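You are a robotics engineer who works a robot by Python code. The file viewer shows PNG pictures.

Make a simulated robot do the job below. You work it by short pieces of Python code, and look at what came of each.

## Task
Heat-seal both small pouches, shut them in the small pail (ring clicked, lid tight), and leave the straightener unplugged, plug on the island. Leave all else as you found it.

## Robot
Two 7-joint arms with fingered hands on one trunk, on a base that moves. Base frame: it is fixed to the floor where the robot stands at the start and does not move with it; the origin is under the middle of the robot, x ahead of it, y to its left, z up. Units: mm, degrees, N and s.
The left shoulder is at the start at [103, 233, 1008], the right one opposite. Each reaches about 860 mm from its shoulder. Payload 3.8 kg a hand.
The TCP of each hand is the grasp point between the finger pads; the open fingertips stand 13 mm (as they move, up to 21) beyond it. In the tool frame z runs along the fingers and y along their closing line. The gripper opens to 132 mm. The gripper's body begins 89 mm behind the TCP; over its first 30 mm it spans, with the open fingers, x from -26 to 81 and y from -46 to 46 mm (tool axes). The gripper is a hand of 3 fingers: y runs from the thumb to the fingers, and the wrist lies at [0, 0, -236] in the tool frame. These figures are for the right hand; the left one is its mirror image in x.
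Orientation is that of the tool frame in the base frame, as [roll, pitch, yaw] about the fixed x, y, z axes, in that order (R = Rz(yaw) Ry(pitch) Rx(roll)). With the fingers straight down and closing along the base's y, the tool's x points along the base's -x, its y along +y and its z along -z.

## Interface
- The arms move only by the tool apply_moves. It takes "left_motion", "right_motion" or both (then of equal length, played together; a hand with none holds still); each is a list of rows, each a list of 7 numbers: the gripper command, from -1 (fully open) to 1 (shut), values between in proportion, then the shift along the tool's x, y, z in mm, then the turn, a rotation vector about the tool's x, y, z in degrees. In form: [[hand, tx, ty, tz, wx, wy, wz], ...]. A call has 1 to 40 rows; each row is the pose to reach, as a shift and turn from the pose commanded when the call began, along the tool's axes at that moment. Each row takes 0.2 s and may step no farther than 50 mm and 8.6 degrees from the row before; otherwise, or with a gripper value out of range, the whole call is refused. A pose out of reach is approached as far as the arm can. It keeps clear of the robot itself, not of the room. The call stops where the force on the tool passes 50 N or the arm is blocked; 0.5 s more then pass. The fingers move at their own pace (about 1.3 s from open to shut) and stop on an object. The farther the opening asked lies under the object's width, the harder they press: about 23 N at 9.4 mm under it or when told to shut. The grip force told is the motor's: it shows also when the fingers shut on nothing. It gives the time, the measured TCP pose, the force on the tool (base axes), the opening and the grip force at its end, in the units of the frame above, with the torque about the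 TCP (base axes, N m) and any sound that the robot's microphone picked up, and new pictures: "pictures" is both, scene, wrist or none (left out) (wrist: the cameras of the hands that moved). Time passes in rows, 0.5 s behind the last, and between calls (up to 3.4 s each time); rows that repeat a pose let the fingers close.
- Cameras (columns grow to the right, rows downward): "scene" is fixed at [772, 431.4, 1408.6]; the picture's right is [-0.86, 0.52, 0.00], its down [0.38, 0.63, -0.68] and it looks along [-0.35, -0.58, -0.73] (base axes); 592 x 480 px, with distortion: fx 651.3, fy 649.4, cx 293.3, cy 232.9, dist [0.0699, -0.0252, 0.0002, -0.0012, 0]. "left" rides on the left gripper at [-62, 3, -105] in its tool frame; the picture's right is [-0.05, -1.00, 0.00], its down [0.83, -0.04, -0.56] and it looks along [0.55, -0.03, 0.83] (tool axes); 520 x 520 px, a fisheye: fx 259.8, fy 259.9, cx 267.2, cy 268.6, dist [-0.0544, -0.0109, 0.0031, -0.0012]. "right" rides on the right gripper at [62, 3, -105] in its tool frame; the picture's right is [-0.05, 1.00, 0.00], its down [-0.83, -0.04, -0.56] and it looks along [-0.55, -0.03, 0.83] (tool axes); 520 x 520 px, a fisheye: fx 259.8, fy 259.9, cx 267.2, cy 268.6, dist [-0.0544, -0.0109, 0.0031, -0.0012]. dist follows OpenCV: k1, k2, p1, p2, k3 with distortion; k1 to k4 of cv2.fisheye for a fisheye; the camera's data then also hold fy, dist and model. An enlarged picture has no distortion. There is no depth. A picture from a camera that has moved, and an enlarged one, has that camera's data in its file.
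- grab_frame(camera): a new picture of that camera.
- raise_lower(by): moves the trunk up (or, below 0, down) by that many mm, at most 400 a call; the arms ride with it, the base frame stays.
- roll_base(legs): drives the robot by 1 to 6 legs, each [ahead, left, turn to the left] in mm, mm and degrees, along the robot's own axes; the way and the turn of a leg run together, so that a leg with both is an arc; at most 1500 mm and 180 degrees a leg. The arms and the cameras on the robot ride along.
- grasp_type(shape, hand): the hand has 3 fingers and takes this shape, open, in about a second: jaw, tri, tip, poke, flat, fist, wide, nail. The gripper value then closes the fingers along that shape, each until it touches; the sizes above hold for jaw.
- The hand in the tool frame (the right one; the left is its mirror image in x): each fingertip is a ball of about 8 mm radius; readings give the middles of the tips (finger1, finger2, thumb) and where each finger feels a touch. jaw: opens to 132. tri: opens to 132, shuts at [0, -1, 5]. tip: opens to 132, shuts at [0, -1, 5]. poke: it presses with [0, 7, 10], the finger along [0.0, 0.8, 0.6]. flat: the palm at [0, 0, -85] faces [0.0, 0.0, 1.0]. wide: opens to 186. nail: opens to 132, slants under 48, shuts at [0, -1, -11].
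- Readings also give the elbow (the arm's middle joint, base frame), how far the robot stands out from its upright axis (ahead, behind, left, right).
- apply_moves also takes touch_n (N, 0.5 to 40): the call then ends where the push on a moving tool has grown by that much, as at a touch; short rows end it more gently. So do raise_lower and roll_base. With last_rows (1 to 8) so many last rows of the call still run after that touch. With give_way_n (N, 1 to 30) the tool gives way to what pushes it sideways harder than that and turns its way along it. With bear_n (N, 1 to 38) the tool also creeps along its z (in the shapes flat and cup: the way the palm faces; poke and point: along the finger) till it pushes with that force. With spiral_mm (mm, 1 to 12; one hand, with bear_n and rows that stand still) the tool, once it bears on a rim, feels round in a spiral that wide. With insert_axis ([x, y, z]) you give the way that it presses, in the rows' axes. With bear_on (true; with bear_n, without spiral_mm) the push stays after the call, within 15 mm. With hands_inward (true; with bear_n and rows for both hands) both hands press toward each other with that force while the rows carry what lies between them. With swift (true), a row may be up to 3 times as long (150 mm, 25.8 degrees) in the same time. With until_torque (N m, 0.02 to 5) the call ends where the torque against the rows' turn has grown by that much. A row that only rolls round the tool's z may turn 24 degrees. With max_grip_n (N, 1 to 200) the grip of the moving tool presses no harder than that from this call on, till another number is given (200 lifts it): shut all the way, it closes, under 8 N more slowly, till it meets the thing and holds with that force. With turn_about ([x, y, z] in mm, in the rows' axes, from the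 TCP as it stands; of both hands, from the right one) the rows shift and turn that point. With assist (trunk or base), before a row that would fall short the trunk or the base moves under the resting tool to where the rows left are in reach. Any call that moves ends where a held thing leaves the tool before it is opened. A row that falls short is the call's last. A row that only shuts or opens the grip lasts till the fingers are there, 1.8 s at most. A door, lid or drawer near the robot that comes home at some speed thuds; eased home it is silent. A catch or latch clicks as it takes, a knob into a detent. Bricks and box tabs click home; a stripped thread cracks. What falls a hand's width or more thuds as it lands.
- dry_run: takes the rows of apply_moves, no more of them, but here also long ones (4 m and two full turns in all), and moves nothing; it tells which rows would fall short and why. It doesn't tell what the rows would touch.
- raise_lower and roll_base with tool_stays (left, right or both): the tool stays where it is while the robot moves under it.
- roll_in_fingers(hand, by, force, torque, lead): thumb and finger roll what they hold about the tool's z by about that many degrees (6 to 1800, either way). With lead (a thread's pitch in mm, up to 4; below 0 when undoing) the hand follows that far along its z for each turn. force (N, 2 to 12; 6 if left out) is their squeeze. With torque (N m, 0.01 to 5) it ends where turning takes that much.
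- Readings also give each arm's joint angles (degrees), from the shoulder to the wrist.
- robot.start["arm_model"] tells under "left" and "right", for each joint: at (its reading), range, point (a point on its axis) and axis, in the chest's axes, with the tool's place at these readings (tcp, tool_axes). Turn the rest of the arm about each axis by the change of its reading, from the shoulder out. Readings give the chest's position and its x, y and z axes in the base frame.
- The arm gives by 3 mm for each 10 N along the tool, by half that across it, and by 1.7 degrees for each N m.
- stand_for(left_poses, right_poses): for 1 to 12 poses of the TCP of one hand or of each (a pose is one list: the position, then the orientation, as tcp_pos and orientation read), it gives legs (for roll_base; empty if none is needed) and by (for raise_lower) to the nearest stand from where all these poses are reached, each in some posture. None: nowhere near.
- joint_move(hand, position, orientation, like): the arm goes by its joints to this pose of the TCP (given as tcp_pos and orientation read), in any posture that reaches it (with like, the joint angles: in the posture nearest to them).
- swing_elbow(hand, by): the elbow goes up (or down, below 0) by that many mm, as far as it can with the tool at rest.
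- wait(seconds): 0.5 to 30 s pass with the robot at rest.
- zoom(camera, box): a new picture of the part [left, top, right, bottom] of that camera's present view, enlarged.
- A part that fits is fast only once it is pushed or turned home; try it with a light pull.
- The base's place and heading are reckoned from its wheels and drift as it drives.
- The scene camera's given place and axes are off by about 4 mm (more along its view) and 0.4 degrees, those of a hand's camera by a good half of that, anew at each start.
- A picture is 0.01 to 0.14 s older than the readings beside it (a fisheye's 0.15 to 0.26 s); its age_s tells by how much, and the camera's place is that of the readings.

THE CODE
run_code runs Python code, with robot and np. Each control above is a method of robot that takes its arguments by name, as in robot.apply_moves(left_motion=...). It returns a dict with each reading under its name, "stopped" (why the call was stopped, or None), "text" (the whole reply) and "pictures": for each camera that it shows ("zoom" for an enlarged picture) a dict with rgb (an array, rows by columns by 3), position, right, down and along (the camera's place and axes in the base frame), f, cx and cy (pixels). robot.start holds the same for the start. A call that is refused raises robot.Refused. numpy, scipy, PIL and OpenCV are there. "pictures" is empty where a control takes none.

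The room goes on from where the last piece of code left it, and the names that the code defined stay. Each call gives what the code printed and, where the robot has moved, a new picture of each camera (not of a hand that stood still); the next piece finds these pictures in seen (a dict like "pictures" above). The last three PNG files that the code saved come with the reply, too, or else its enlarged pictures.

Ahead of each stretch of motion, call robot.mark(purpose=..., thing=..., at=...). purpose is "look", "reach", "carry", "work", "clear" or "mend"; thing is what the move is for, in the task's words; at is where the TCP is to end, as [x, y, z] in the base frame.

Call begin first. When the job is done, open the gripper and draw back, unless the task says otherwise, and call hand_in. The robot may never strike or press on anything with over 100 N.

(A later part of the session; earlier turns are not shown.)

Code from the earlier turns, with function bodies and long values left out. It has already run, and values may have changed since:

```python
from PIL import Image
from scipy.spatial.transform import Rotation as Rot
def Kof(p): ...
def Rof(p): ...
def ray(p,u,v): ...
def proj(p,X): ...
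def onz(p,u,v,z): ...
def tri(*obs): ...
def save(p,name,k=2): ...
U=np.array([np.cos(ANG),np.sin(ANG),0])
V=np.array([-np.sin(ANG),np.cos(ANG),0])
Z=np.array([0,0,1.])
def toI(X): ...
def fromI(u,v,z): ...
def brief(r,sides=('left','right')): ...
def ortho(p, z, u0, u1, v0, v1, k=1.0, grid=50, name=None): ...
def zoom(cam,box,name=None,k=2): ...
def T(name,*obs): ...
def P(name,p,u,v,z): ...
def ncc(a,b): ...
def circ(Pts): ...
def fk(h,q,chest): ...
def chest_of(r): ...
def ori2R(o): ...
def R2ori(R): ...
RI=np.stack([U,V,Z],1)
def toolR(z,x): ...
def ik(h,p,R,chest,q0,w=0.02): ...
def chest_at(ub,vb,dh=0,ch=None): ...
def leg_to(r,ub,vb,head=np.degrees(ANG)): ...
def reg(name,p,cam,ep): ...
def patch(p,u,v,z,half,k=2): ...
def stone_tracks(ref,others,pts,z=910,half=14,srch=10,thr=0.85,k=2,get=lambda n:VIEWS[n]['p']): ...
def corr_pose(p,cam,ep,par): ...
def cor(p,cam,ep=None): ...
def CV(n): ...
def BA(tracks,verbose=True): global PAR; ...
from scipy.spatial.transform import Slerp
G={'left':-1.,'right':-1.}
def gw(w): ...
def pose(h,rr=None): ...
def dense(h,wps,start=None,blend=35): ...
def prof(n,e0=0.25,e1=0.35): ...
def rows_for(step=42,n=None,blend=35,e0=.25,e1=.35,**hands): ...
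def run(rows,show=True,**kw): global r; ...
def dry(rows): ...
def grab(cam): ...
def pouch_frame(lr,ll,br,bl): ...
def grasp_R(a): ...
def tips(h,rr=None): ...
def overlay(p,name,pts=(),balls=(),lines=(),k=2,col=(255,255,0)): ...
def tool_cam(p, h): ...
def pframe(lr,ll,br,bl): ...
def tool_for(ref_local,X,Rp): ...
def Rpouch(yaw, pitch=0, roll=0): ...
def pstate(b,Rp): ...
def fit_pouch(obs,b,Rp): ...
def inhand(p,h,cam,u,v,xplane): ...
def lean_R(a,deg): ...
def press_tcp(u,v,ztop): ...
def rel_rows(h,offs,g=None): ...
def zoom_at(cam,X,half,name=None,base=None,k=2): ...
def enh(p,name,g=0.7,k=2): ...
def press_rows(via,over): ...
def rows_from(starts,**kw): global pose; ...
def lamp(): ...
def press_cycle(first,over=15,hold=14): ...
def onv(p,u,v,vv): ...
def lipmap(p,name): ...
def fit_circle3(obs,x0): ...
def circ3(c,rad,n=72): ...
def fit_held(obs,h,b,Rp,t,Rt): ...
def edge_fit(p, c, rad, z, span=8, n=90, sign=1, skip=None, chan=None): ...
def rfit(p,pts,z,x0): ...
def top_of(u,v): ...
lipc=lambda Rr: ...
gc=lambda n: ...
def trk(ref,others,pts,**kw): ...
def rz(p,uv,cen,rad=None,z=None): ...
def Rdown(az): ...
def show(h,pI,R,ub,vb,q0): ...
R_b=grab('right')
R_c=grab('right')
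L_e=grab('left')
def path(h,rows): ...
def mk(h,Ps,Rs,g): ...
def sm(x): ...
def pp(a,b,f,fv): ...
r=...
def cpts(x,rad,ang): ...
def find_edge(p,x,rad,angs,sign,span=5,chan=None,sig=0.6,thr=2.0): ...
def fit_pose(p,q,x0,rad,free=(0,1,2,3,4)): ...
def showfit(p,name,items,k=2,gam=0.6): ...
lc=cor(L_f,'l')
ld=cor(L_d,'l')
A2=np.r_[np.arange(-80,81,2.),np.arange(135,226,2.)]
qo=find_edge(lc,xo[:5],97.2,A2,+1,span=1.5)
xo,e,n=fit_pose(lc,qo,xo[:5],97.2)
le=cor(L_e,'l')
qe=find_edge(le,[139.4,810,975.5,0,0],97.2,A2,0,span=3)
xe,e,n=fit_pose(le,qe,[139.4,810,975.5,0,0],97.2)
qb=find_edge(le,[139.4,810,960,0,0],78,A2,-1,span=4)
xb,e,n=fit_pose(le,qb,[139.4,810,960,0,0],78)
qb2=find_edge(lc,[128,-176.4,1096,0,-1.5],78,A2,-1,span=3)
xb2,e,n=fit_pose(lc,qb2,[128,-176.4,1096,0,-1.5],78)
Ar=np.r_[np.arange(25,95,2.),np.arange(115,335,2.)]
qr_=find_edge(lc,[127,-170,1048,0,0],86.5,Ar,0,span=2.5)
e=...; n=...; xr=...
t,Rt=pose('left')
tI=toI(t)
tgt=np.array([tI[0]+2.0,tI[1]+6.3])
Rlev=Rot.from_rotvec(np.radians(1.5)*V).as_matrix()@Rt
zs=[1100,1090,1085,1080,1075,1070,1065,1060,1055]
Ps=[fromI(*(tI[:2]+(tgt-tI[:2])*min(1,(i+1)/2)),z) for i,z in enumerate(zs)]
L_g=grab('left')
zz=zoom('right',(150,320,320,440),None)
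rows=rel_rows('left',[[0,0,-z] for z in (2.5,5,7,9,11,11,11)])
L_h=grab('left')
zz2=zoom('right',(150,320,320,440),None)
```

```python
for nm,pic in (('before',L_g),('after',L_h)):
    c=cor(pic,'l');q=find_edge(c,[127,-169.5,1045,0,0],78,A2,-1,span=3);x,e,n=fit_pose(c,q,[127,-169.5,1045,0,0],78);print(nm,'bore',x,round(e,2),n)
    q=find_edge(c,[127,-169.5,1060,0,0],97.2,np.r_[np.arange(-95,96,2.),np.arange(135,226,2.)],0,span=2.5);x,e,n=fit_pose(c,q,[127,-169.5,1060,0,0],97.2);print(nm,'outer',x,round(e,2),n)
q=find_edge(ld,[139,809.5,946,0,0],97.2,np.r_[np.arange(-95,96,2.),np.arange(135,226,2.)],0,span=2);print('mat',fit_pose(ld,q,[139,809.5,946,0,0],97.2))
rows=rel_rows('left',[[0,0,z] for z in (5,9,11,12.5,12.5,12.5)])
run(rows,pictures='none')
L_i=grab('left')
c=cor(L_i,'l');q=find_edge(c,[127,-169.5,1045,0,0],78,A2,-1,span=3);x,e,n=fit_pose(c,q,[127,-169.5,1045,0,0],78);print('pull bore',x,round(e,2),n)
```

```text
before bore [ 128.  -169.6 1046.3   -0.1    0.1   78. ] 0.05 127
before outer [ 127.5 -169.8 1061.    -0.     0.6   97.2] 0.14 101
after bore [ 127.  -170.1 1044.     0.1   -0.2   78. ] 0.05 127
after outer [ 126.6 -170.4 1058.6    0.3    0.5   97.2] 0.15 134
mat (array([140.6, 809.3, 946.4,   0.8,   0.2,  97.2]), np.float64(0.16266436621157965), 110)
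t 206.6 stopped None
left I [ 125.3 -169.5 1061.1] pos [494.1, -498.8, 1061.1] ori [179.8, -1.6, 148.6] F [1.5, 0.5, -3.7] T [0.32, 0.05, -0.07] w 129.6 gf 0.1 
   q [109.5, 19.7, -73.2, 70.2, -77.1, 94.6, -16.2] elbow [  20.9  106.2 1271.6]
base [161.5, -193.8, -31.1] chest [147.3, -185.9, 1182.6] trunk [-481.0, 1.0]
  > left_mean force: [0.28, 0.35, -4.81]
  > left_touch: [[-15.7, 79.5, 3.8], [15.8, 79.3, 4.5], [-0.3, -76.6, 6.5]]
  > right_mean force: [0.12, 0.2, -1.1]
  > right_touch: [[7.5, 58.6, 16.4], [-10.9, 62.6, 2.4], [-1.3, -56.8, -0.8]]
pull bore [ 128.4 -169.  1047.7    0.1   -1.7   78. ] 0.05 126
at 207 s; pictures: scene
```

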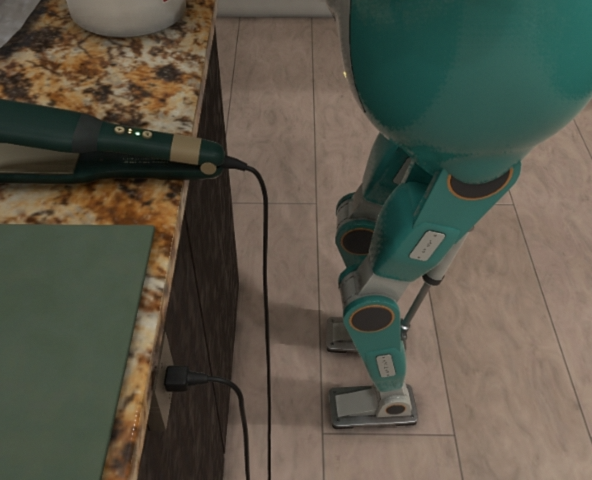

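```python
PC=np.array([127.3,-169.7]);ah=np.radians(-62);dh=np.array([np.cos(ah),np.sin(ah)])
RH=toolR([dh[0],dh[1],0],[0,0,-1])
def hp(dist,z): return fromI(*(PC-dh*dist),z)
ch=chest_of(r);q=np.array(r['left_joint angles'],float)
t,Rt=pose('left')
Rm=Slerp([0,1],Rot.from_matrix([Rt,RH]))
print(np.degrees((Rot.from_matrix(RH)*Rot.from_matrix(Rt).inv()).magnitude()))
wps=[(t+Z*38,Rt,gw(100)),(hp(70,1105),Rm(.3).as_matrix(),gw(110)),(hp(135,1060),Rm(.72).as_matrix(),gw(125)),(hp(135,992),RH,-1)]
G['left']=gw(100)
rows=rows_for(step=40,left=wps,blend=30);G['left']=-1.
dry(rows)
for x in rows['left_motion']:
    p=t+Rt@np.array(x[1:4]);R=Rt@Rot.from_rotvec(np.radians(x[4:])).as_matrix()
    q,e,a=ik('left',p,R,ch,q);_,_,pts=fk('left',q,ch)
    body=[p+R@np.array(b) for b in [(12,80,12),(-12,80,12),(0,-80,12),(-81,0,-89),(26,0,-89),(0,80,-25),(0,-80,-25)]]
    B=toI(np.array(body));d=np.maximum(np.hypot(*(B[:,:2]-PC).T)-97,B[:,2]-1060)
    print(np.round(toI(p)),np.round(q),round(e,1),'el',np.round(toI(pts[3])),'clear',round(d.min()),'zmin',round(B[:,2].min()))
q,e,a=ik('left',hp(20,992),RH,ch,q);print(q,e,a,toI(fk('left',q,ch)[2][3]))
```

```text
106.6502417911498
20 rows: left hand would fall short: row 13, 14, 15, 16, 17, 18, 19, 20 (row 13: joint 4, 6 at its end (1 is at the shoulder); short by 13.0 mm and 7.0 degrees; another posture of the arm reaches the last pose; with assist the robot looks for a place from which the rows are in reach)
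left fingertips at the last pose, as now bent (base frame): [[575.0, -377.0, 1003.0], [575.0, -377.0, 979.0], [436.0, -369.0, 991.0]]
[ 125. -170. 1075.] [111.  20. -73.  69. -76.  96. -17.] 0.0 el [  19.  105. 1278.] clear 3 zmin 1063
[ 124. -167. 1089.] [112.  21. -72.  71. -76.  96. -17.] 0.0 el [  18.  110. 1286.] clear 16 zmin 1076
[ 121. -161. 1099.] [112.  24. -71.  76. -77.  95. -16.] 0.0 el [  18.  126. 1292.] clear 24 zmin 1084
[ 116. -151. 1101.] [111.  29. -70.  85. -80.  91. -14.] 0.0 el [  19.  155. 1293.] clear 22 zmin 1082
[ 109. -137. 1102.] [109.  35. -69.  96. -84.  87. -12.] 0.0 el [  17.  188. 1293.] clear 19 zmin 1079
[ 102. -123. 1104.] [107.  40. -67. 106. -89.  83. -11.] 0.0 el [  12.  222. 1290.] clear 24 zmin 1076
[  95. -110. 1103.] [104.  46. -66. 116. -94.  79. -10.] 0.0 el [   5.  254. 1284.] clear 32 zmin 1073
[  90.  -99. 1098.] [ 101.   51.  -65.  124. -101.   75.   -9.] 0.0 el [  -4.  283. 1272.] clear 40 zmin 1065
[  85.  -90. 1091.] [  96.   55.  -65.  131. -110.   70.   -9.] 0.0 el [ -14.  310. 1257.] clear 39 zmin 1056
[  80.  -80. 1083.] [  91.   59.  -65.  138. -119.   65.   -9.] 0.0 el [ -28.  337. 1239.] clear 33 zmin 1049
[  75.  -71. 1076.] [  85.   63.  -65.  143. -129.   60.  -10.] 0.0 el [ -45.  363. 1218.] clear 27 zmin 1042
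[  70.  -61. 1069.] [  37.   14.  -13.  144. -141.  101.  -64.] 0.9 el [-115.  207.  922.] clear 19 zmin 1036
[  65.  -53. 1060.] [  27.   -6.   -1.  144. -145.  105.  -93.] 5.5 el [-181.  110.  886.] clear 26 zmin 1029
[  64.  -51. 1047.] [  18.   -6.    0.  144. -139.   95. -103.] 2.2 el [-225.  119.  870.] clear 34 zmin 1019
[  64.  -51. 1033.] [  12.   -6.    1.  142. -133.   86. -113.] 0.0 el [-260.  121.  862.] clear 38 zmin 1008
[  64.  -51. 1021.] [   8.   -6.    1.  139. -127.   81. -122.] 0.0 el [-283.  123.  860.] clear 42 zmin 1000
[  64.  -51. 1011.] [   5.   -6.    2.  135. -120.   77. -130.] 0.0 el [-297.  125.  858.] clear 45 zmin 993
[  64.  -51. 1003.] [   4.   -6.    3.  132. -115.   75. -137.] 0.0 el [-306.  126.  858.] clear 47 zmin 982
[ 64. -51. 996.] [   3.   -6.    3.  130. -111.   73. -142.] 0.0 el [-310.  126.  858.] clear 49 zmin 973
[ 64. -51. 992.] [   2.   -6.    4.  128. -108.   73. -146.] 0.0 el [-313.  127.  858.] clear 50 zmin 966
[  11.4  -15.    -5.4  115.1 -122.1   64.7 -147.4] 0.0022321621618222685 0.000554129263428581 [-266.6   71.1  871.8]
at 207 s; pictures: scene
```

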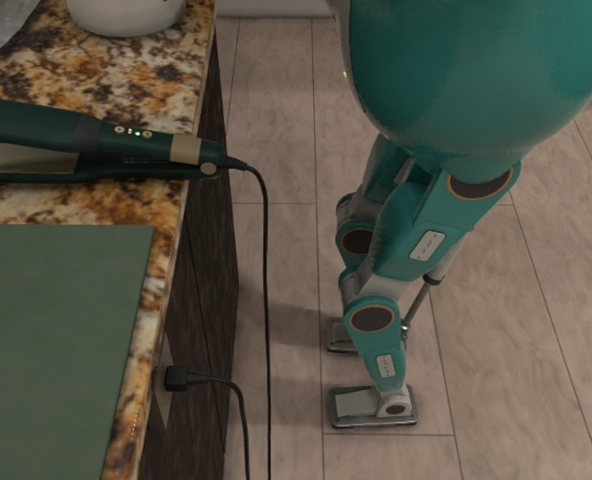

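```python
def RL_(a,p,ro):
    a,p=np.radians([a,p]);d=np.array([np.cos(a),np.sin(a),0]);zz=np.array([0,0,1.])
    return toolR(d*np.cos(p)-zz*np.sin(p),-(d*np.sin(p)+zz*np.cos(p)))@Rot.from_euler('z',ro,degrees=True).as_matrix()
for ro in (90,-90): print(ro,np.round(RI.T@RL_(-90,90,ro),2)[:,0])
def trace(h,rows,q=None,every=1):
    t,Rt=pose(h);q=np.array(r[h+'_joint angles'],float) if q is None else q;ch=chest_of(r)
    for i,x in enumerate(rows[h+'_motion']):
        p=t+Rt@np.array(x[1:4]);R=Rt@Rot.from_rotvec(np.radians(x[4:])).as_matrix()
        q,e,a=ik(h,p,R,ch,q);_,_,pts=fk(h,q,ch)
        body=[p+R@np.array(b) for b in [(12,80,12),(-12,80,12),(0,-80,12),(-81,0,-89),(26,0,-89),(0,80,-25),(0,-80,-25)]]
        B=toI(np.array(body));d=np.maximum(np.hypot(*(B[:,:2]-PC).T)-97,B[:,2]-1060)
        if i%every==0 or i==len(rows[h+'_motion'])-1: print(i+1,np.round(toI(p)),np.round(q),round(e,1),'el',np.round(toI(pts[3])),'wr',np.round(toI(p-236*R[:,2])),'clear',round(d.min()))
    return q
for AH in (-62,-70):
    dh=np.array([np.cos(np.radians(AH)),np.sin(np.radians(AH))])
    wps=[(t+Z*38,Rt,gw(100)),(fromI(118,-110,1108),RL_(-90,72,-66),gw(105)),(fromI(95,-52,1070),RL_(-84,40,-30),gw(115)),(hp(125,1010),RL_(AH-3,12,-5),-1),(hp(110,995),RL_(AH,4,0),-1)]
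    G['left']=gw(100);rows=rows_for(step=42,left=wps,blend=35);G['left']=-1.
    dry(rows);q=trace('left',rows,every=2)
    q,e,a=ik('left',hp(20,992),RL_(AH,0,0),ch,q);print('final',q,e,a,toI(fk('left',q,ch)[2][3]))
```

```text
90 [ 1.  0. -0.]
-90 [-1.  0. -0.]
21 rows: every row is in reach
left fingertips at the last pose, as now bent (base frame): [[574.0, -403.0, 1006.0], [574.0, -401.0, 982.0], [435.0, -394.0, 994.0]]
1 [ 125. -170. 1076.] [111.  20. -72.  69. -76.  96. -17.] 0.0 el [  19.  105. 1279.] wr [ 132. -170. 1312.] clear 4
3 [ 124. -160. 1099.] [111.  24. -70.  73. -75.  96. -20.] 0.0 el [  19.  125. 1287.] wr [ 128. -149. 1335.] clear 23
5 [ 121. -135. 1104.] [106.  33. -66.  85. -76.  91. -28.] 0.0 el [  22.  184. 1276.] wr [ 120.  -92. 1336.] clear 18
7 [ 116. -106. 1105.] [ 98.  43. -60.  96. -77.  84. -40.] 0.0 el [  14.  248. 1251.] wr [ 111.  -25. 1326.] clear 30
9 [ 108.  -85. 1092.] [ 88.  52. -55. 108. -80.  73. -50.] 0.0 el [  -8.  309. 1215.] wr [  91.   37. 1293.] clear 38
11 [ 100.  -65. 1078.] [ 76.  59. -49. 116. -79.  62. -67.] 0.0 el [ -41.  359. 1175.] wr [  79.   95. 1251.] clear 41
13 [  91.  -53. 1060.] [ 62.  63. -44. 122. -82.  49. -80.] 0.0 el [ -81.  394. 1137.] wr [  55.  135. 1198.] clear 30
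15 [  80.  -56. 1035.] [  48.   64.  -42.  131. -102.   34.  -78.] 0.0 el [-121.  413. 1094.] wr [   9.  146. 1133.] clear 38
17 [  72.  -59. 1016.] [  35.   60.  -40.  133. -119.   24.  -80.] 0.0 el [-158.  413. 1040.] wr [ -21.  149. 1077.] clear 37
19 [  72.  -66. 1003.] [  28.   55.  -40.  132. -128.   18.  -84.] 0.0 el [-182.  400. 1002.] wr [ -32.  143. 1036.] clear 33
21 [ 76. -73. 995.] [  25.   51.  -41.  129. -132.   13.  -88.] 0.0 el [-192.  388.  981.] wr [ -35.  135. 1011.] clear 29
final [  32.1   34.1  -44.2  116.3 -137.3   14.6  -89.8] 0.002311746182696779 0.0004841540909000873 [-148.5  306.4  938.1]
21 rows: every row is in reach
left fingertips at the last pose, as now bent (base frame): [[587.0, -414.0, 1006.0], [587.0, -413.0, 982.0], [450.0, -387.0, 994.0]]
1 [ 125. -170. 1076.] [111.  20. -72.  69. -76.  96. -17.] 0.0 el [  19.  105. 1279.] wr [ 132. -170. 1312.] clear 4
3 [ 124. -160. 1099.] [111.  24. -70.  73. -75.  96. -20.] 0.0 el [  19.  125. 1287.] wr [ 128. -149. 1335.] clear 23
5 [ 121. -135. 1104.] [106.  33. -66.  85. -76.  91. -28.] 0.0 el [  22.  183. 1276.] wr [ 120.  -93. 1336.] clear 18
7 [ 116. -107. 1105.] [ 99.  43. -60.  96. -77.  84. -39.] 0.0 el [  14.  247. 1252.] wr [ 112.  -26. 1326.] clear 30
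9 [ 108.  -86. 1092.] [ 88.  51. -55. 108. -80.  73. -50.] 0.0 el [  -7.  307. 1216.] wr [  91.   36. 1294.] clear 37
11 [ 100.  -65. 1079.] [ 76.  59. -49. 115. -79.  63. -66.] 0.0 el [ -40.  358. 1176.] wr [  79.   94. 1252.] clear 41
13 [  93.  -52. 1060.] [ 62.  63. -43. 121. -80.  51. -83.] 0.0 el [ -79.  392. 1135.] wr [  63.  137. 1199.] clear 30
15 [  89.  -52. 1035.] [ 48.  63. -41. 125. -86.  35. -95.] 0.0 el [-117.  410. 1091.] wr [  36.  156. 1132.] clear 38
17 [  86.  -53. 1016.] [  38.   60.  -39.  125.  -85.   26. -113.] 0.0 el [-149.  411. 1048.] wr [  20.  165. 1076.] clear 37
19 [  87.  -59. 1002.] [  30.   54.  -37.  123.  -81.   22. -129.] 0.0 el [-171.  397. 1006.] wr [  13.  162. 1035.] clear 33
21 [ 90. -66. 995.] [  26.   49.  -35.  121.  -79.   21. -139.] 0.0 el [-184.  381.  978.] wr [   9.  155. 1011.] clear 29
final [  34.8   35.4  -42.6  110.8  -89.3   17.1 -134. ] 0.004047580799300842 0.002583129566072465 [-135.   310.3  949.5]
at 207 s; pictures: scene
```

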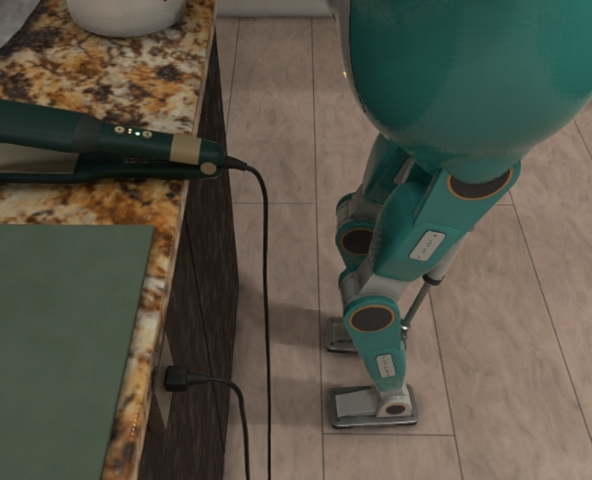

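```python
for AH in (-50,-55):
    dh=np.array([np.cos(np.radians(AH)),np.sin(np.radians(AH))])
    wps=[(t+Z*38,Rt,gw(100)),(fromI(118,-110,1108),RL_(-90,72,-66),gw(105)),(fromI(92,-58,1070),RL_(-80,40,-30),gw(115)),(hp(122,1015),RL_(AH-5,14,-5),-1),(hp(108,998),RL_(AH,5,0),-1)]
    G['left']=gw(100);rows=rows_for(step=42,left=wps+[(hp(20,992),RL_(AH,0,0),-1)],blend=35);G['left']=-1.
    d=robot.dry_run(**rows);print(d['text'],list(d.keys()));q=trace('left',rows,every=2)
```

```text
every row is in reach
left fingertips at the last pose, as now bent (base frame): [[565.0, -477.0, 1004.0], [565.0, -477.0, 980.0], [427.0, -498.0, 992.0]] ['stopped', 'text', 'every row is in reach', 'left fingertips at the last pose, as now bent (base frame)', 'pictures']
1 [ 125. -170. 1076.] [111.  20. -72.  69. -76.  96. -17.] 0.0 el [  19.  105. 1278.] wr [ 132. -170. 1311.] clear 3
3 [ 124. -161. 1098.] [111.  23. -70.  73. -75.  96. -19.] 0.0 el [  19.  123. 1287.] wr [ 128. -152. 1334.] clear 22
5 [ 122. -139. 1104.] [107.  32. -66.  83. -76.  91. -26.] 0.0 el [  22.  175. 1278.] wr [ 121. -101. 1337.] clear 19
7 [ 117. -111. 1106.] [100.  41. -61.  94. -76.  85. -38.] 0.0 el [  16.  238. 1256.] wr [ 113.  -36. 1329.] clear 28
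9 [ 108.  -90. 1093.] [ 90.  50. -56. 108. -80.  74. -46.] 0.0 el [  -4.  300. 1223.] wr [  88.   26. 1298.] clear 36
11 [  98.  -71. 1079.] [ 78.  59. -50. 117. -83.  62. -59.] 0.0 el [ -37.  354. 1184.] wr [  68.   84. 1255.] clear 40
13 [  86.  -61. 1062.] [ 65.  64. -47. 126. -90.  48. -67.] 0.0 el [ -76.  392. 1149.] wr [  38.  121. 1205.] clear 23
15 [  68.  -68. 1039.] [  49.   61.  -42.  138. -124.   42.  -54.] 0.0 el [-110.  402. 1084.] wr [ -26.  121. 1144.] clear 34
17 [  53.  -76. 1016.] [  30.   51.  -40.  143. -154.   41.  -54.] 0.0 el [-168.  382.  989.] wr [ -77.  111. 1077.] clear 32
19 [  62.  -92. 1000.] [  17.   36.  -37.  138. -164.   34.  -69.] 0.0 el [-228.  329.  916.] wr [ -86.   89. 1025.] clear 21
21 [  88. -123.  995.] [  17.   27.  -37.  130. -164.   30.  -77.] 0.0 el [-226.  283.  892.] wr [ -64.   58. 1005.] clear -3
23 [ 108. -147.  993.] [  20.   22.  -38.  124. -164.   28.  -80.] 0.0 el [-213.  255.  885.] wr [-44.  34. 995.] clear -15
24 [ 114. -154.  992.] [  21.   20.  -38.  122. -164.   27.  -81.] 0.0 el [-209.  246.  884.] wr [-37.  26. 992.] clear -17
every row is in reach
left fingertips at the last pose, as now bent (base frame): [[567.0, -483.0, 1004.0], [567.0, -483.0, 980.0], [428.0, -492.0, 992.0]] ['stopped', 'text', 'every row is in reach', 'left fingertips at the last pose, as now bent (base frame)', 'pictures']
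1 [ 125. -170. 1076.] [111.  20. -72.  69. -76.  96. -17.] 0.0 el [  19.  105. 1279.] wr [ 132. -170. 1312.] clear 4
3 [ 124. -160. 1099.] [111.  24. -70.  73. -75.  96. -20.] 0.0 el [  19.  125. 1287.] wr [ 128. -150. 1334.] clear 23
5 [ 121. -136. 1104.] [106.  33. -66.  84. -76.  91. -27.] 0.0 el [  22.  181. 1277.] wr [ 120.  -95. 1337.] clear 18
7 [ 116. -107. 1105.] [ 99.  42. -60.  96. -77.  84. -39.] 0.0 el [  14.  246. 1253.] wr [ 111.  -27. 1327.] clear 29
9 [ 107.  -87. 1091.] [ 88.  52. -55. 110. -81.  72. -48.] 0.0 el [  -8.  310. 1217.] wr [  84.   35. 1292.] clear 36
11 [  97.  -67. 1077.] [ 75.  60. -49. 119. -83.  59. -62.] 0.0 el [ -45.  363. 1176.] wr [  66.   94. 1246.] clear 40
13 [  84.  -61. 1057.] [ 62.  65. -46. 128. -94.  45. -68.] 0.0 el [ -85.  399. 1140.] wr [  28.  126. 1190.] clear 27
15 [  68.  -66. 1031.] [  44.   61.  -42.  138. -126.   36.  -60.] 0.0 el [-128.  407. 1067.] wr [ -27.  130. 1121.] clear 34
17 [  61.  -74. 1009.] [  26.   51.  -39.  138. -150.   30.  -64.] 0.0 el [-185.  386.  983.] wr [ -62.  122. 1053.] clear 30
19 [  79. -100.  997.] [  23.   40.  -40.  132. -160.   25.  -69.] 0.0 el [-199.  345.  937.] wr [ -56.   93. 1013.] clear 11
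21 [ 102. -133.  994.] [  26.   33.  -42.  125. -162.   22.  -70.] 0.0 el [-182.  309.  921.] wr [ -34.   60. 1000.] clear -11
23 [ 116. -153.  992.] [  28.   29.  -43.  120. -163.   21.  -71.] 0.0 el [-171.  287.  915.] wr [-20.  40. 992.] clear -17
at 207 s; pictures: scene
```

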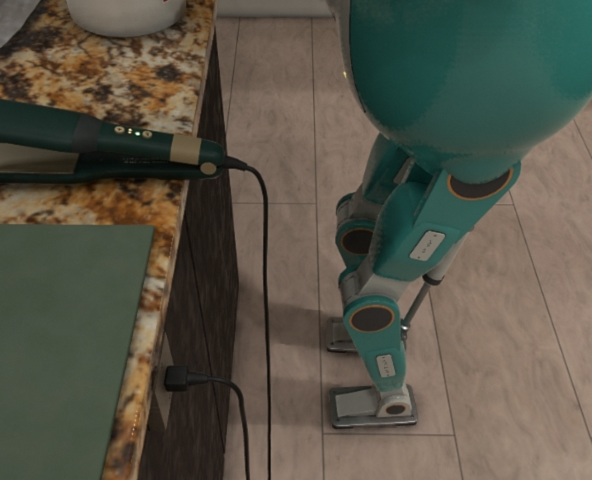

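```python
robot.mark(purpose='clear',thing='ring',at=[float(x) for x in fromI(125,-170,1098)])
t,Rt=pose('left');dz=[float(x) for x in Rt.T@np.array([0,0,-3.5])]
run({'left_motion':[[-1]+dz+[0,0,0],[gw(100)]+dz+[0,0,0],[gw(100)]+dz+[0,0,0]]},pictures='none')
print(r['left_fingertips'])
AH=-52;dh=np.array([np.cos(np.radians(AH)),np.sin(np.radians(AH))])
if r['left_width']<112:
    t,Rt=pose('left')
    robot.mark(purpose='reach',thing='small pail',at=[float(x) for x in hp(20,992)])
    wps=[(t+Z*42,Rt,gw(100)),(fromI(118,-110,1108),RL_(-90,72,-66),gw(105)),(fromI(92,-58,1070),RL_(-80,40,-30),gw(115)),(hp(120,1015),RL_(AH-5,14,-5),-1),(hp(102,996),RL_(AH,4,0),-1)]
    rows=rows_for(step=42,left=wps,blend=35)
    run(rows,pictures='none')
    L_j=grab('left');save(L_j,'l.png')
```

```text
t 207.7 stopped None
left I [ 126.5 -170.9 1058.6] pos [494.4, -500.6, 1058.6] ori [-180.0, -1.4, 148.7] F [-0.6, 0.2, -0.1] T [0.02, 0.01, 0.0] w 106.5 gf 2.4 
   q [109.2, 19.8, -73.3, 70.7, -77.4, 94.0, -15.9] elbow [  20.1  108.8 1270.6]
base [161.5, -193.8, -31.1] chest [147.1, -185.8, 1182.6] trunk [-481.0, 1.0]
  > left_mean force: [0.59, -0.48, 0.06]
  > right_mean force: [-0.09, -0.14, -0.7]
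  > right_touch: [[7.0, 58.4, 16.4], [-11.1, 62.8, 2.8], [-0.6, -56.8, -0.4]]
[[-12.3, 56.6, 5.8], [12.4, 55.9, 5.6], [0.4, -56.5, 5.8]]
t 212.4 stopped None
left I [ 63.2 -88.9 995.9] pos [482.9, -397.6, 995.9] ori [177.8, 86.1, 94.6] F [-0.6, 0.0, 1.1] T [0.0, 0.01, -0.05] w 131.5 gf 0.0 
   q [16.7, 38.6, -38.5, 135.5, -164.9, 27.2, -68.5] elbow [-231.9  338.7  922.1]
base [161.5, -193.8, -31.1] chest [146.7, -186.4, 1183.8] trunk [-481.0, 1.0]
  > right_touch: [[7.4, 58.4, 15.9], [-10.9, 62.2, 1.9], [-0.5, -56.6, -0.6]]
at 212 s; pictures: scene, left, l.png
```

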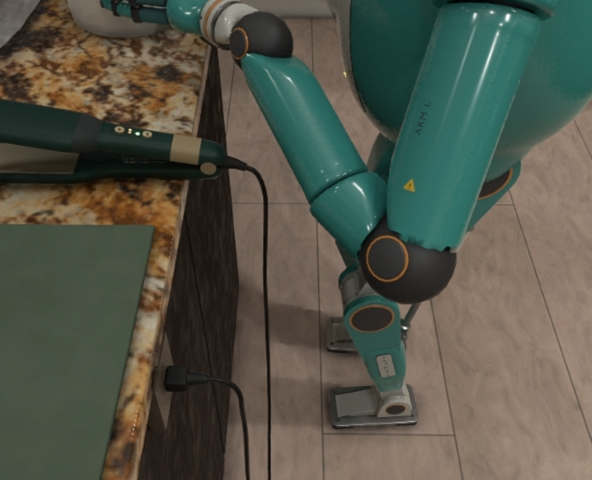

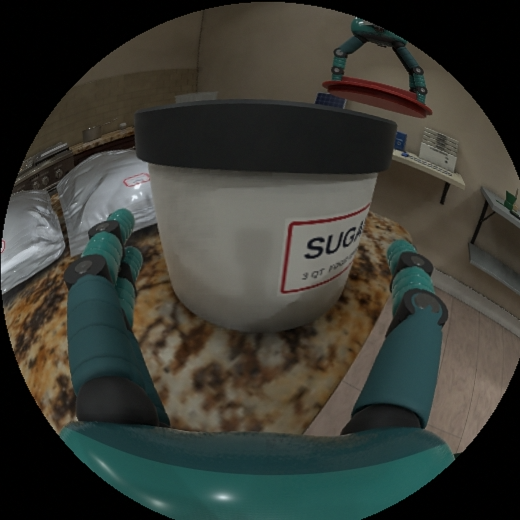

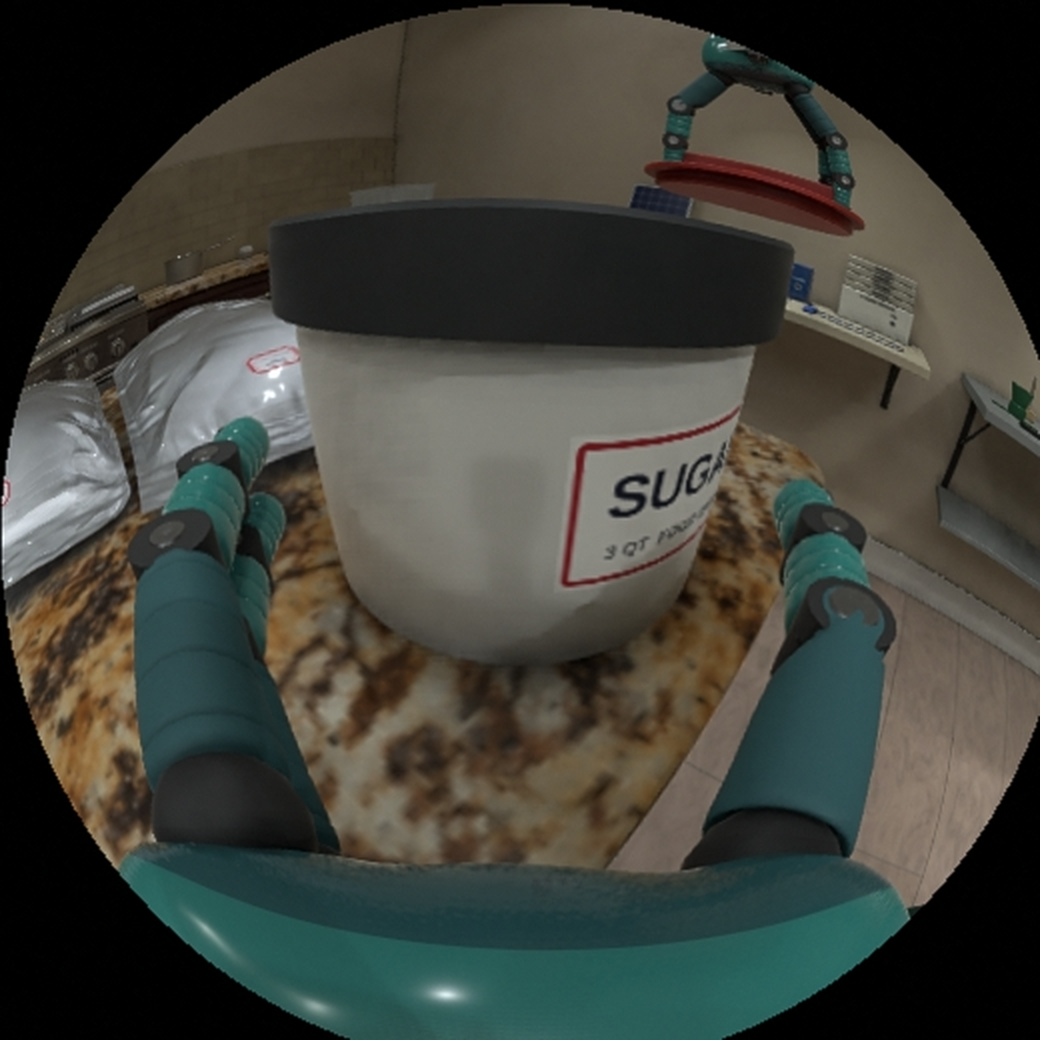

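```python
r=robot.grasp_type(shape='wide',hand='left');G['left']=-1.;brief(r,['left']);print(r['left_fingertips'])
L_k=grab('left');lk=cor(L_k,'l')
overlay(lk,'l.png',lines=[circ3((*PC,1060),97),circ3((*PC,1031),97),circ3((*PC,912),85),circ3((*PC,992),86)],balls=[(x,8) for x in tips('left')])
zoom('left',(315,10,445,130),'z1.png',2)
```

```text
t 213.3 stopped None
left I [ 63.2 -88.9 995.9] pos [482.9, -397.6, 995.9] ori [179.6, 86.0, 96.2] F [-0.5, -0.1, 0.3] T [0.0, -0.03, 0.02] w 185.9 gf 0.0 
   q [16.9, 38.7, -38.6, 135.5, -164.7, 27.4, -68.4] elbow [-229.4  339.8  926.6]
base [161.5, -193.8, -31.1] chest [146.8, -186.5, 1183.8] trunk [-481.0, 1.0]
[[-12.2, 102.3, -12.2], [12.0, 101.6, -12.0], [-0.1, -101.4, -15.1]]
at 213 s; pictures: scene, left, l.png, z1.png
```

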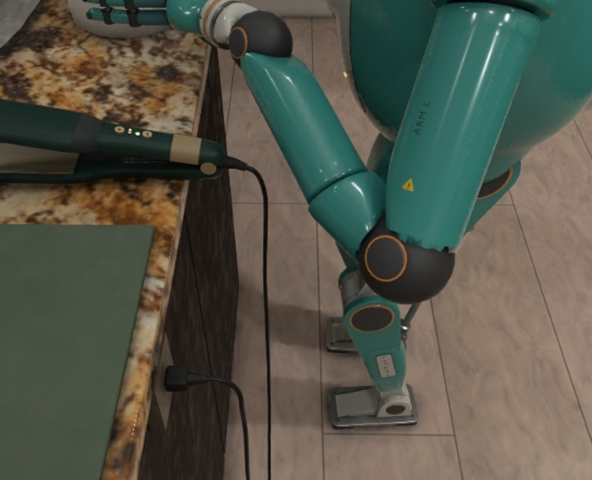

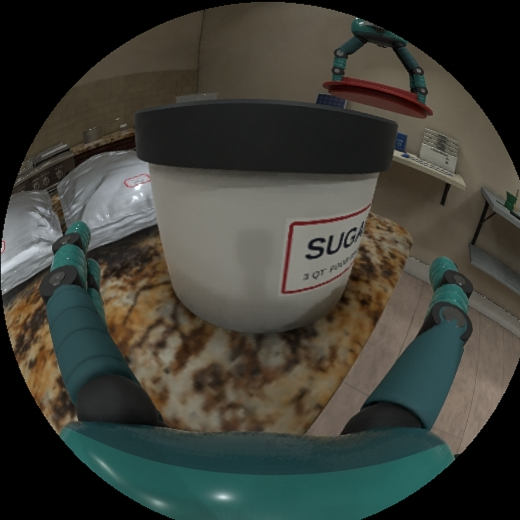

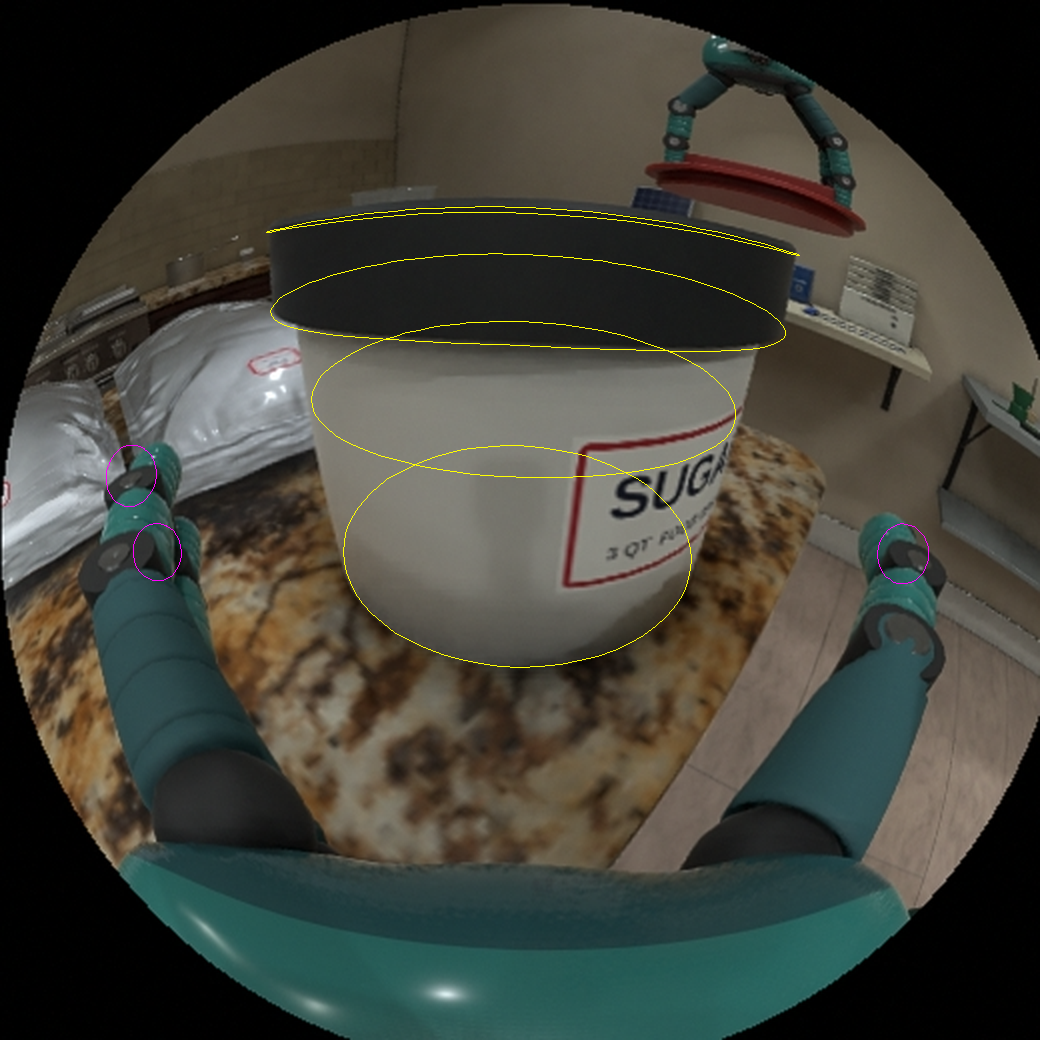

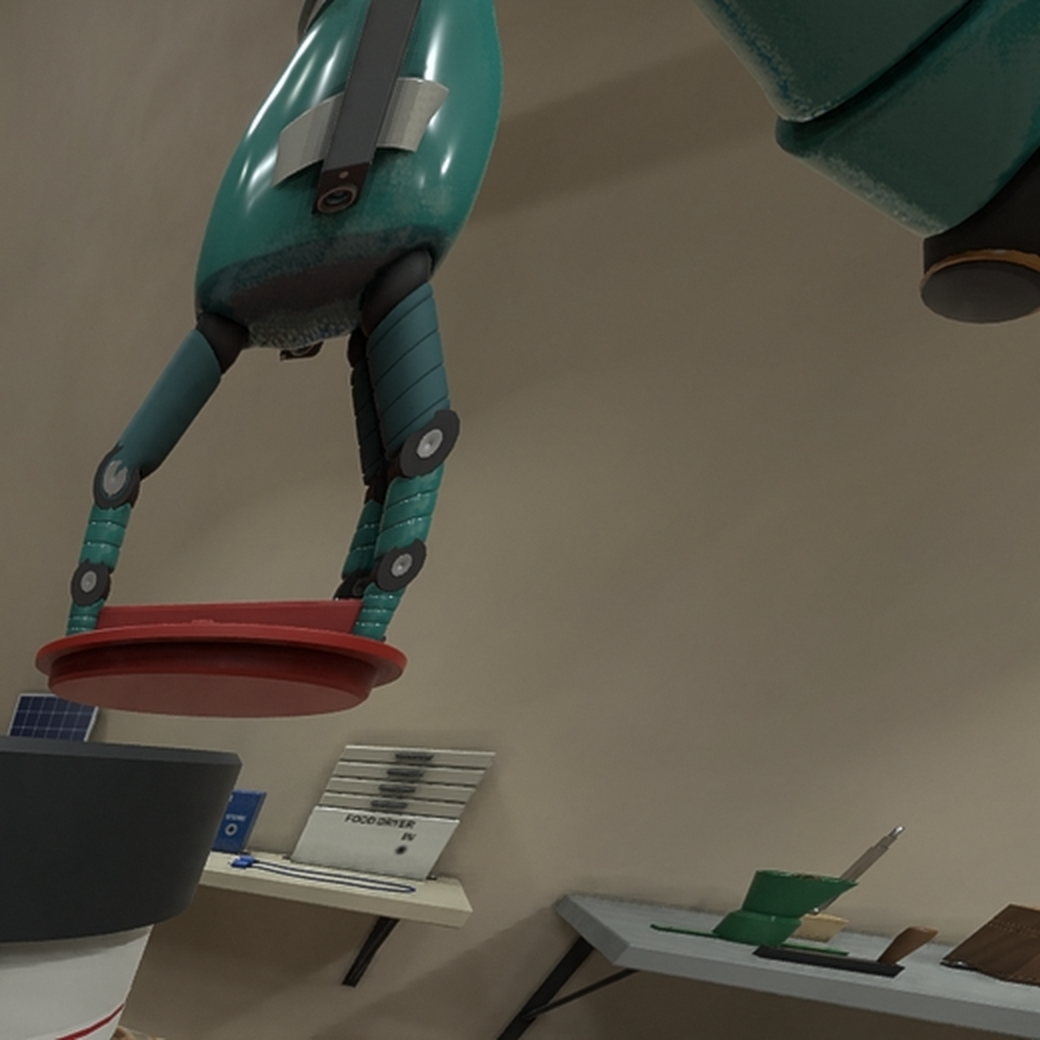

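```python
RHH=RL_(AH,0,0)
rows=rows_for(step=26,left=[(hp(60,1001),RHH,-1),(hp(17,1002),RHH,-1)],blend=15,e1=.5)
last=rows['left_motion'][-1]
rows['left_motion']+= [last,[1.]+last[1:],[1.]+last[1:],[1.]+last[1:],[1.]+last[1:]]
dry(rows)
run(rows,pictures='none');print(r['left_fingertips'])
L_m=grab('left');save(L_m,'l.png');R_m=grab('right')
zz3=zoom('right',(150,320,320,440),None);Image.fromarray(np.clip((zz3['rgb']/255.)**0.55*255,0,255).astype('uint8')).resize((1040,1040),Image.LANCZOS).save('z1.png')
```

```text
10 rows: every row is in reach
left fingertips at the last pose, as now bent (base frame): [[594.0, -460.0, 1013.0], [594.0, -460.0, 989.0], [391.0, -481.0, 1001.0]]
t 216.2 stopped None
left I [ 118.6 -155.2 1002.5] pos [495.8, -483.1, 1002.5] ori [-156.4, 89.8, 120.3] F [1.3, 2.3, 0.3] T [0.0, -0.06, 0.09] w 171.8 gf 4.9 
   q [20.8, 18.5, -34.9, 121.2, -153.9, 28.9, -90.0] elbow [-206.2  236.8  886. ]
base [161.5, -193.8, -31.1] chest [147.1, -186.3, 1183.8] trunk [-481.0, 1.0]
  > left_mean force: [0.2, 0.72, -0.09]
  > left_touch: [[-11.9, 83.5, -11.7], [11.0, 83.6, -11.4], [0.2, -58.2, -50.0]]
  > right_mean force: [-0.08, -0.19, -0.84]
  > right_touch: [[7.1, 58.0, 15.6], [-11.4, 62.7, 2.1], [-1.3, -56.3, -1.3]]
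[[-11.4, 92.2, -6.0], [11.8, 92.1, -6.3], [0.0, -95.3, -9.0]]
at 216 s; pictures: scene, left, l.png, z1.png
```

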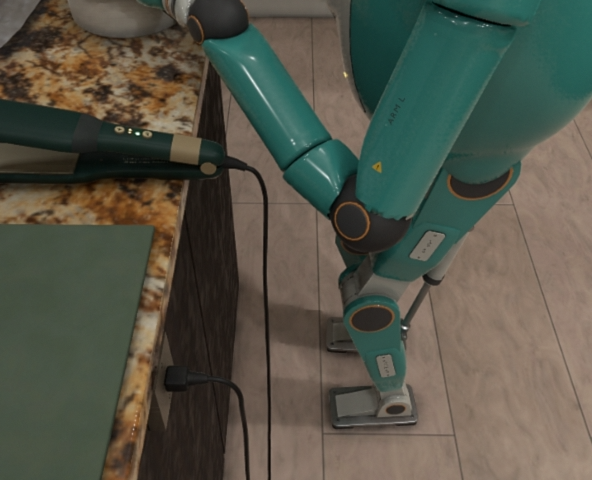

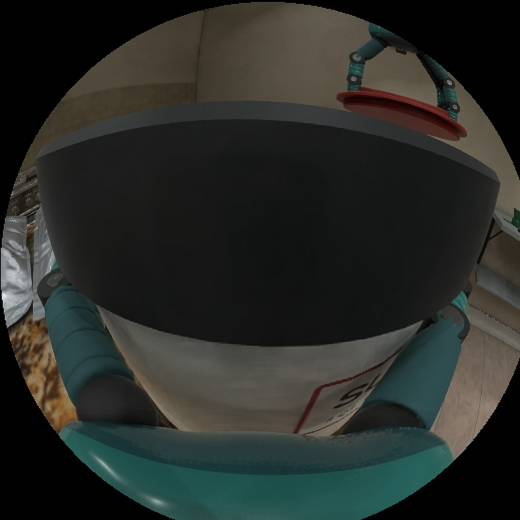

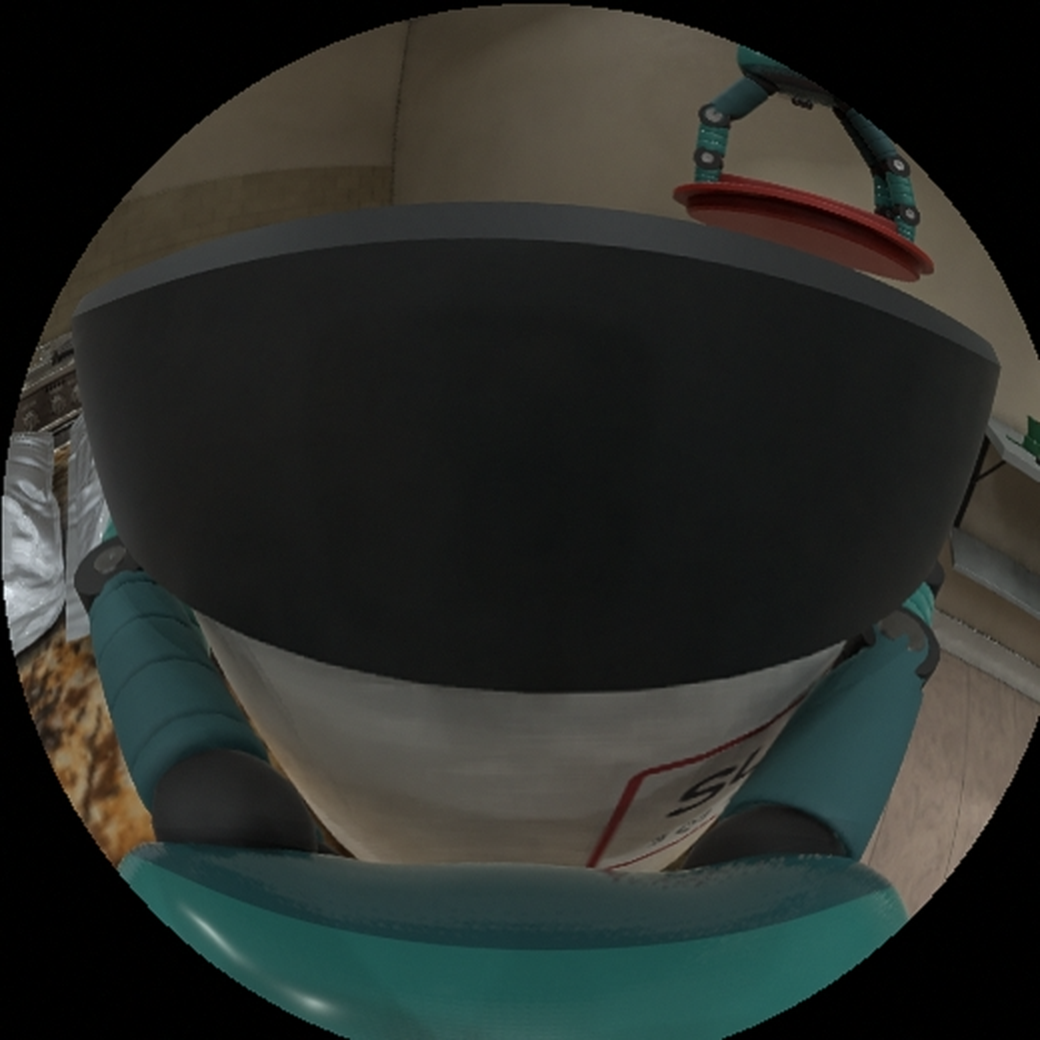

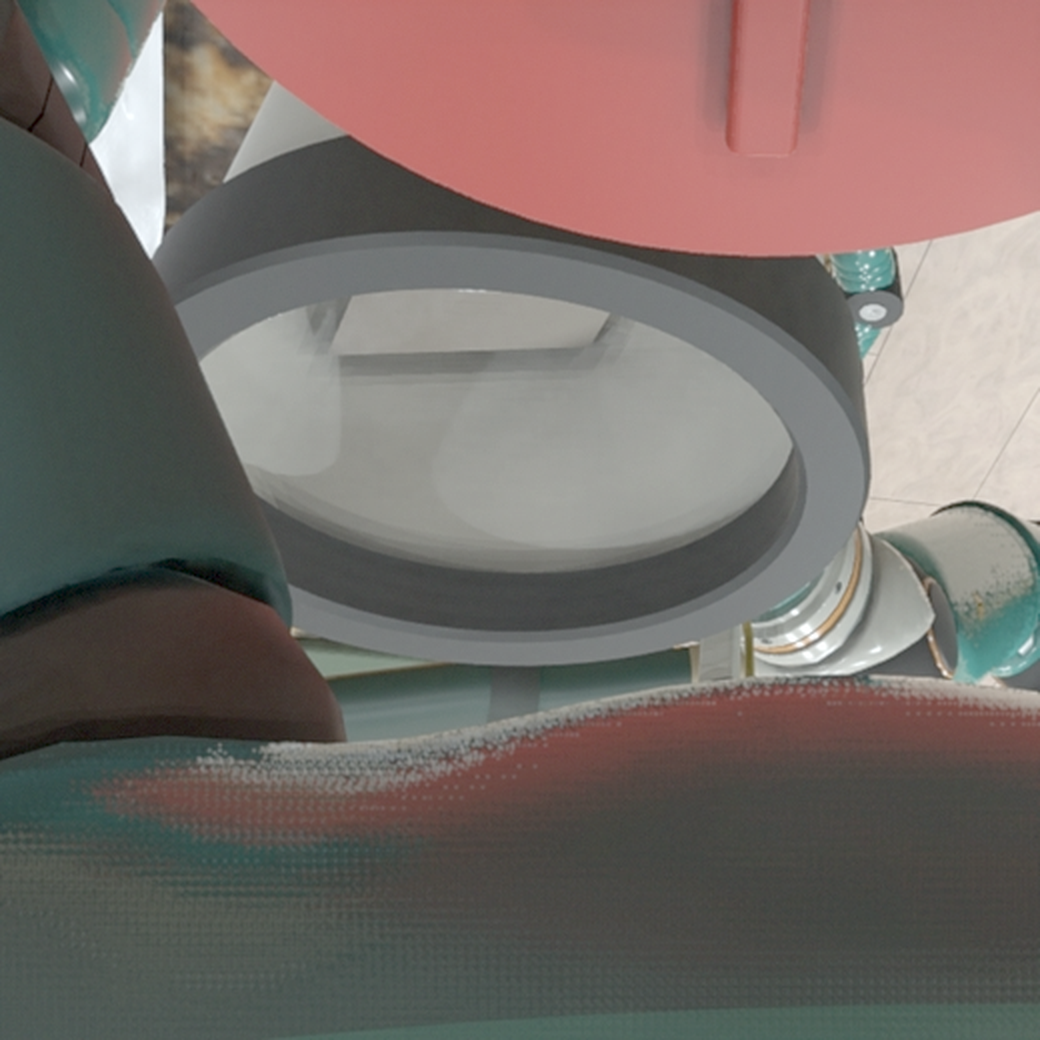

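```python
RED=(1,-.5,-.5)
def lidfit(pic,x0,rad=85.8,free=(0,1,2,3,4),span=4):
    c=cor(pic,'r');x=list(x0)
    for sp in (span,1.5):
        q=find_edge(c,x[:5],rad,np.arange(0,360,2.),-1,span=sp,chan=RED,thr=4);x,e,n=fit_pose(c,q,x[:5],rad,free=free)
    return x,round(e,2),n,c,q
x,e,n,c,q=lidfit(R_c,[134,625,931,0,0]);print('on mat',x,e,n,'tcp [128.6 626. 946.5]')
x,e,n,c,q=lidfit(R_b,[140,620.7,931,0,0]);print('on mat far',x,e,n)
t,Rt=pose('right');g0=toI(t+Rt@np.array([-6,2,15]))
xl,e,n,c,q=lidfit(R_m,[*g0,0,0],span=6);print('now',xl,e,n,'tcp',toI(t))
def normal(x): return Rot.from_rotvec(np.radians(x[3])*U+np.radians(x[4])*V).as_matrix()@Z
print('lid in tool',Rt.T@(fromI(*xl[:3])-t),'normal in tool',np.degrees(Rt.T@normal(xl)))
showfit(c,'r.png',[(xl,q)])
z3=cor(zz3,'r')
top=np.array([(180,302),(260,264),(420,246),(600,268),(760,342),(845,430),(864,490),(830,570),(740,630),(640,657),(520,665),(400,657),(300,633)])/2-.25
inner=np.array([(205,357),(300,308),(440,289),(600,307),(720,366),(785,432)])/2-.25
far=np.array([(805,490),(770,562),(680,612),(520,633),(380,620),(290,595)])/2-.25
for z in (1059,1061,1063):
    print(z,fit_pose(z3,top,[127,-170,z,0,0],95.5,free=(0,1,5))[0],fit_pose(z3,np.r_[inner,far],[127,-170,z,0,0],80,free=(0,1,5))[0])
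zl2=zoom('left',(330,80,475,150),None);save(zl2,'z1.png',2)
```

```text
on mat [135.3 629.2 930.8  -0.    0.4  85.8] 0.05 154 tcp [128.6 626. 946.5]
on mat far [139.9 619.9 930.4   0.1   0.6  85.8] 0.02 180
now [ 107.8 -404.  1099.3    2.5    0.3   85.8] 0.12 153 tcp [ 112.1 -410.1 1114.4]
lid in tool [-6.9  2.6 15.1] normal in tool [  2.5   0.4 -57.2]
1059 [ 130.  -162.1 1059.     0.     0.    94.2] [ 129.3 -163.6 1059.     0.     0.    78.9]
1061 [ 128.7 -166.2 1061.     0.     0.    93.8] [ 127.5 -168.7 1061.     0.     0.    77.4]
1063 [ 129.9 -169.6 1063.     0.     0.    91.9] [ 129.2 -171.1 1063.     0.     0.    77. ]
at 216 s; pictures: r.png, z1.png
```

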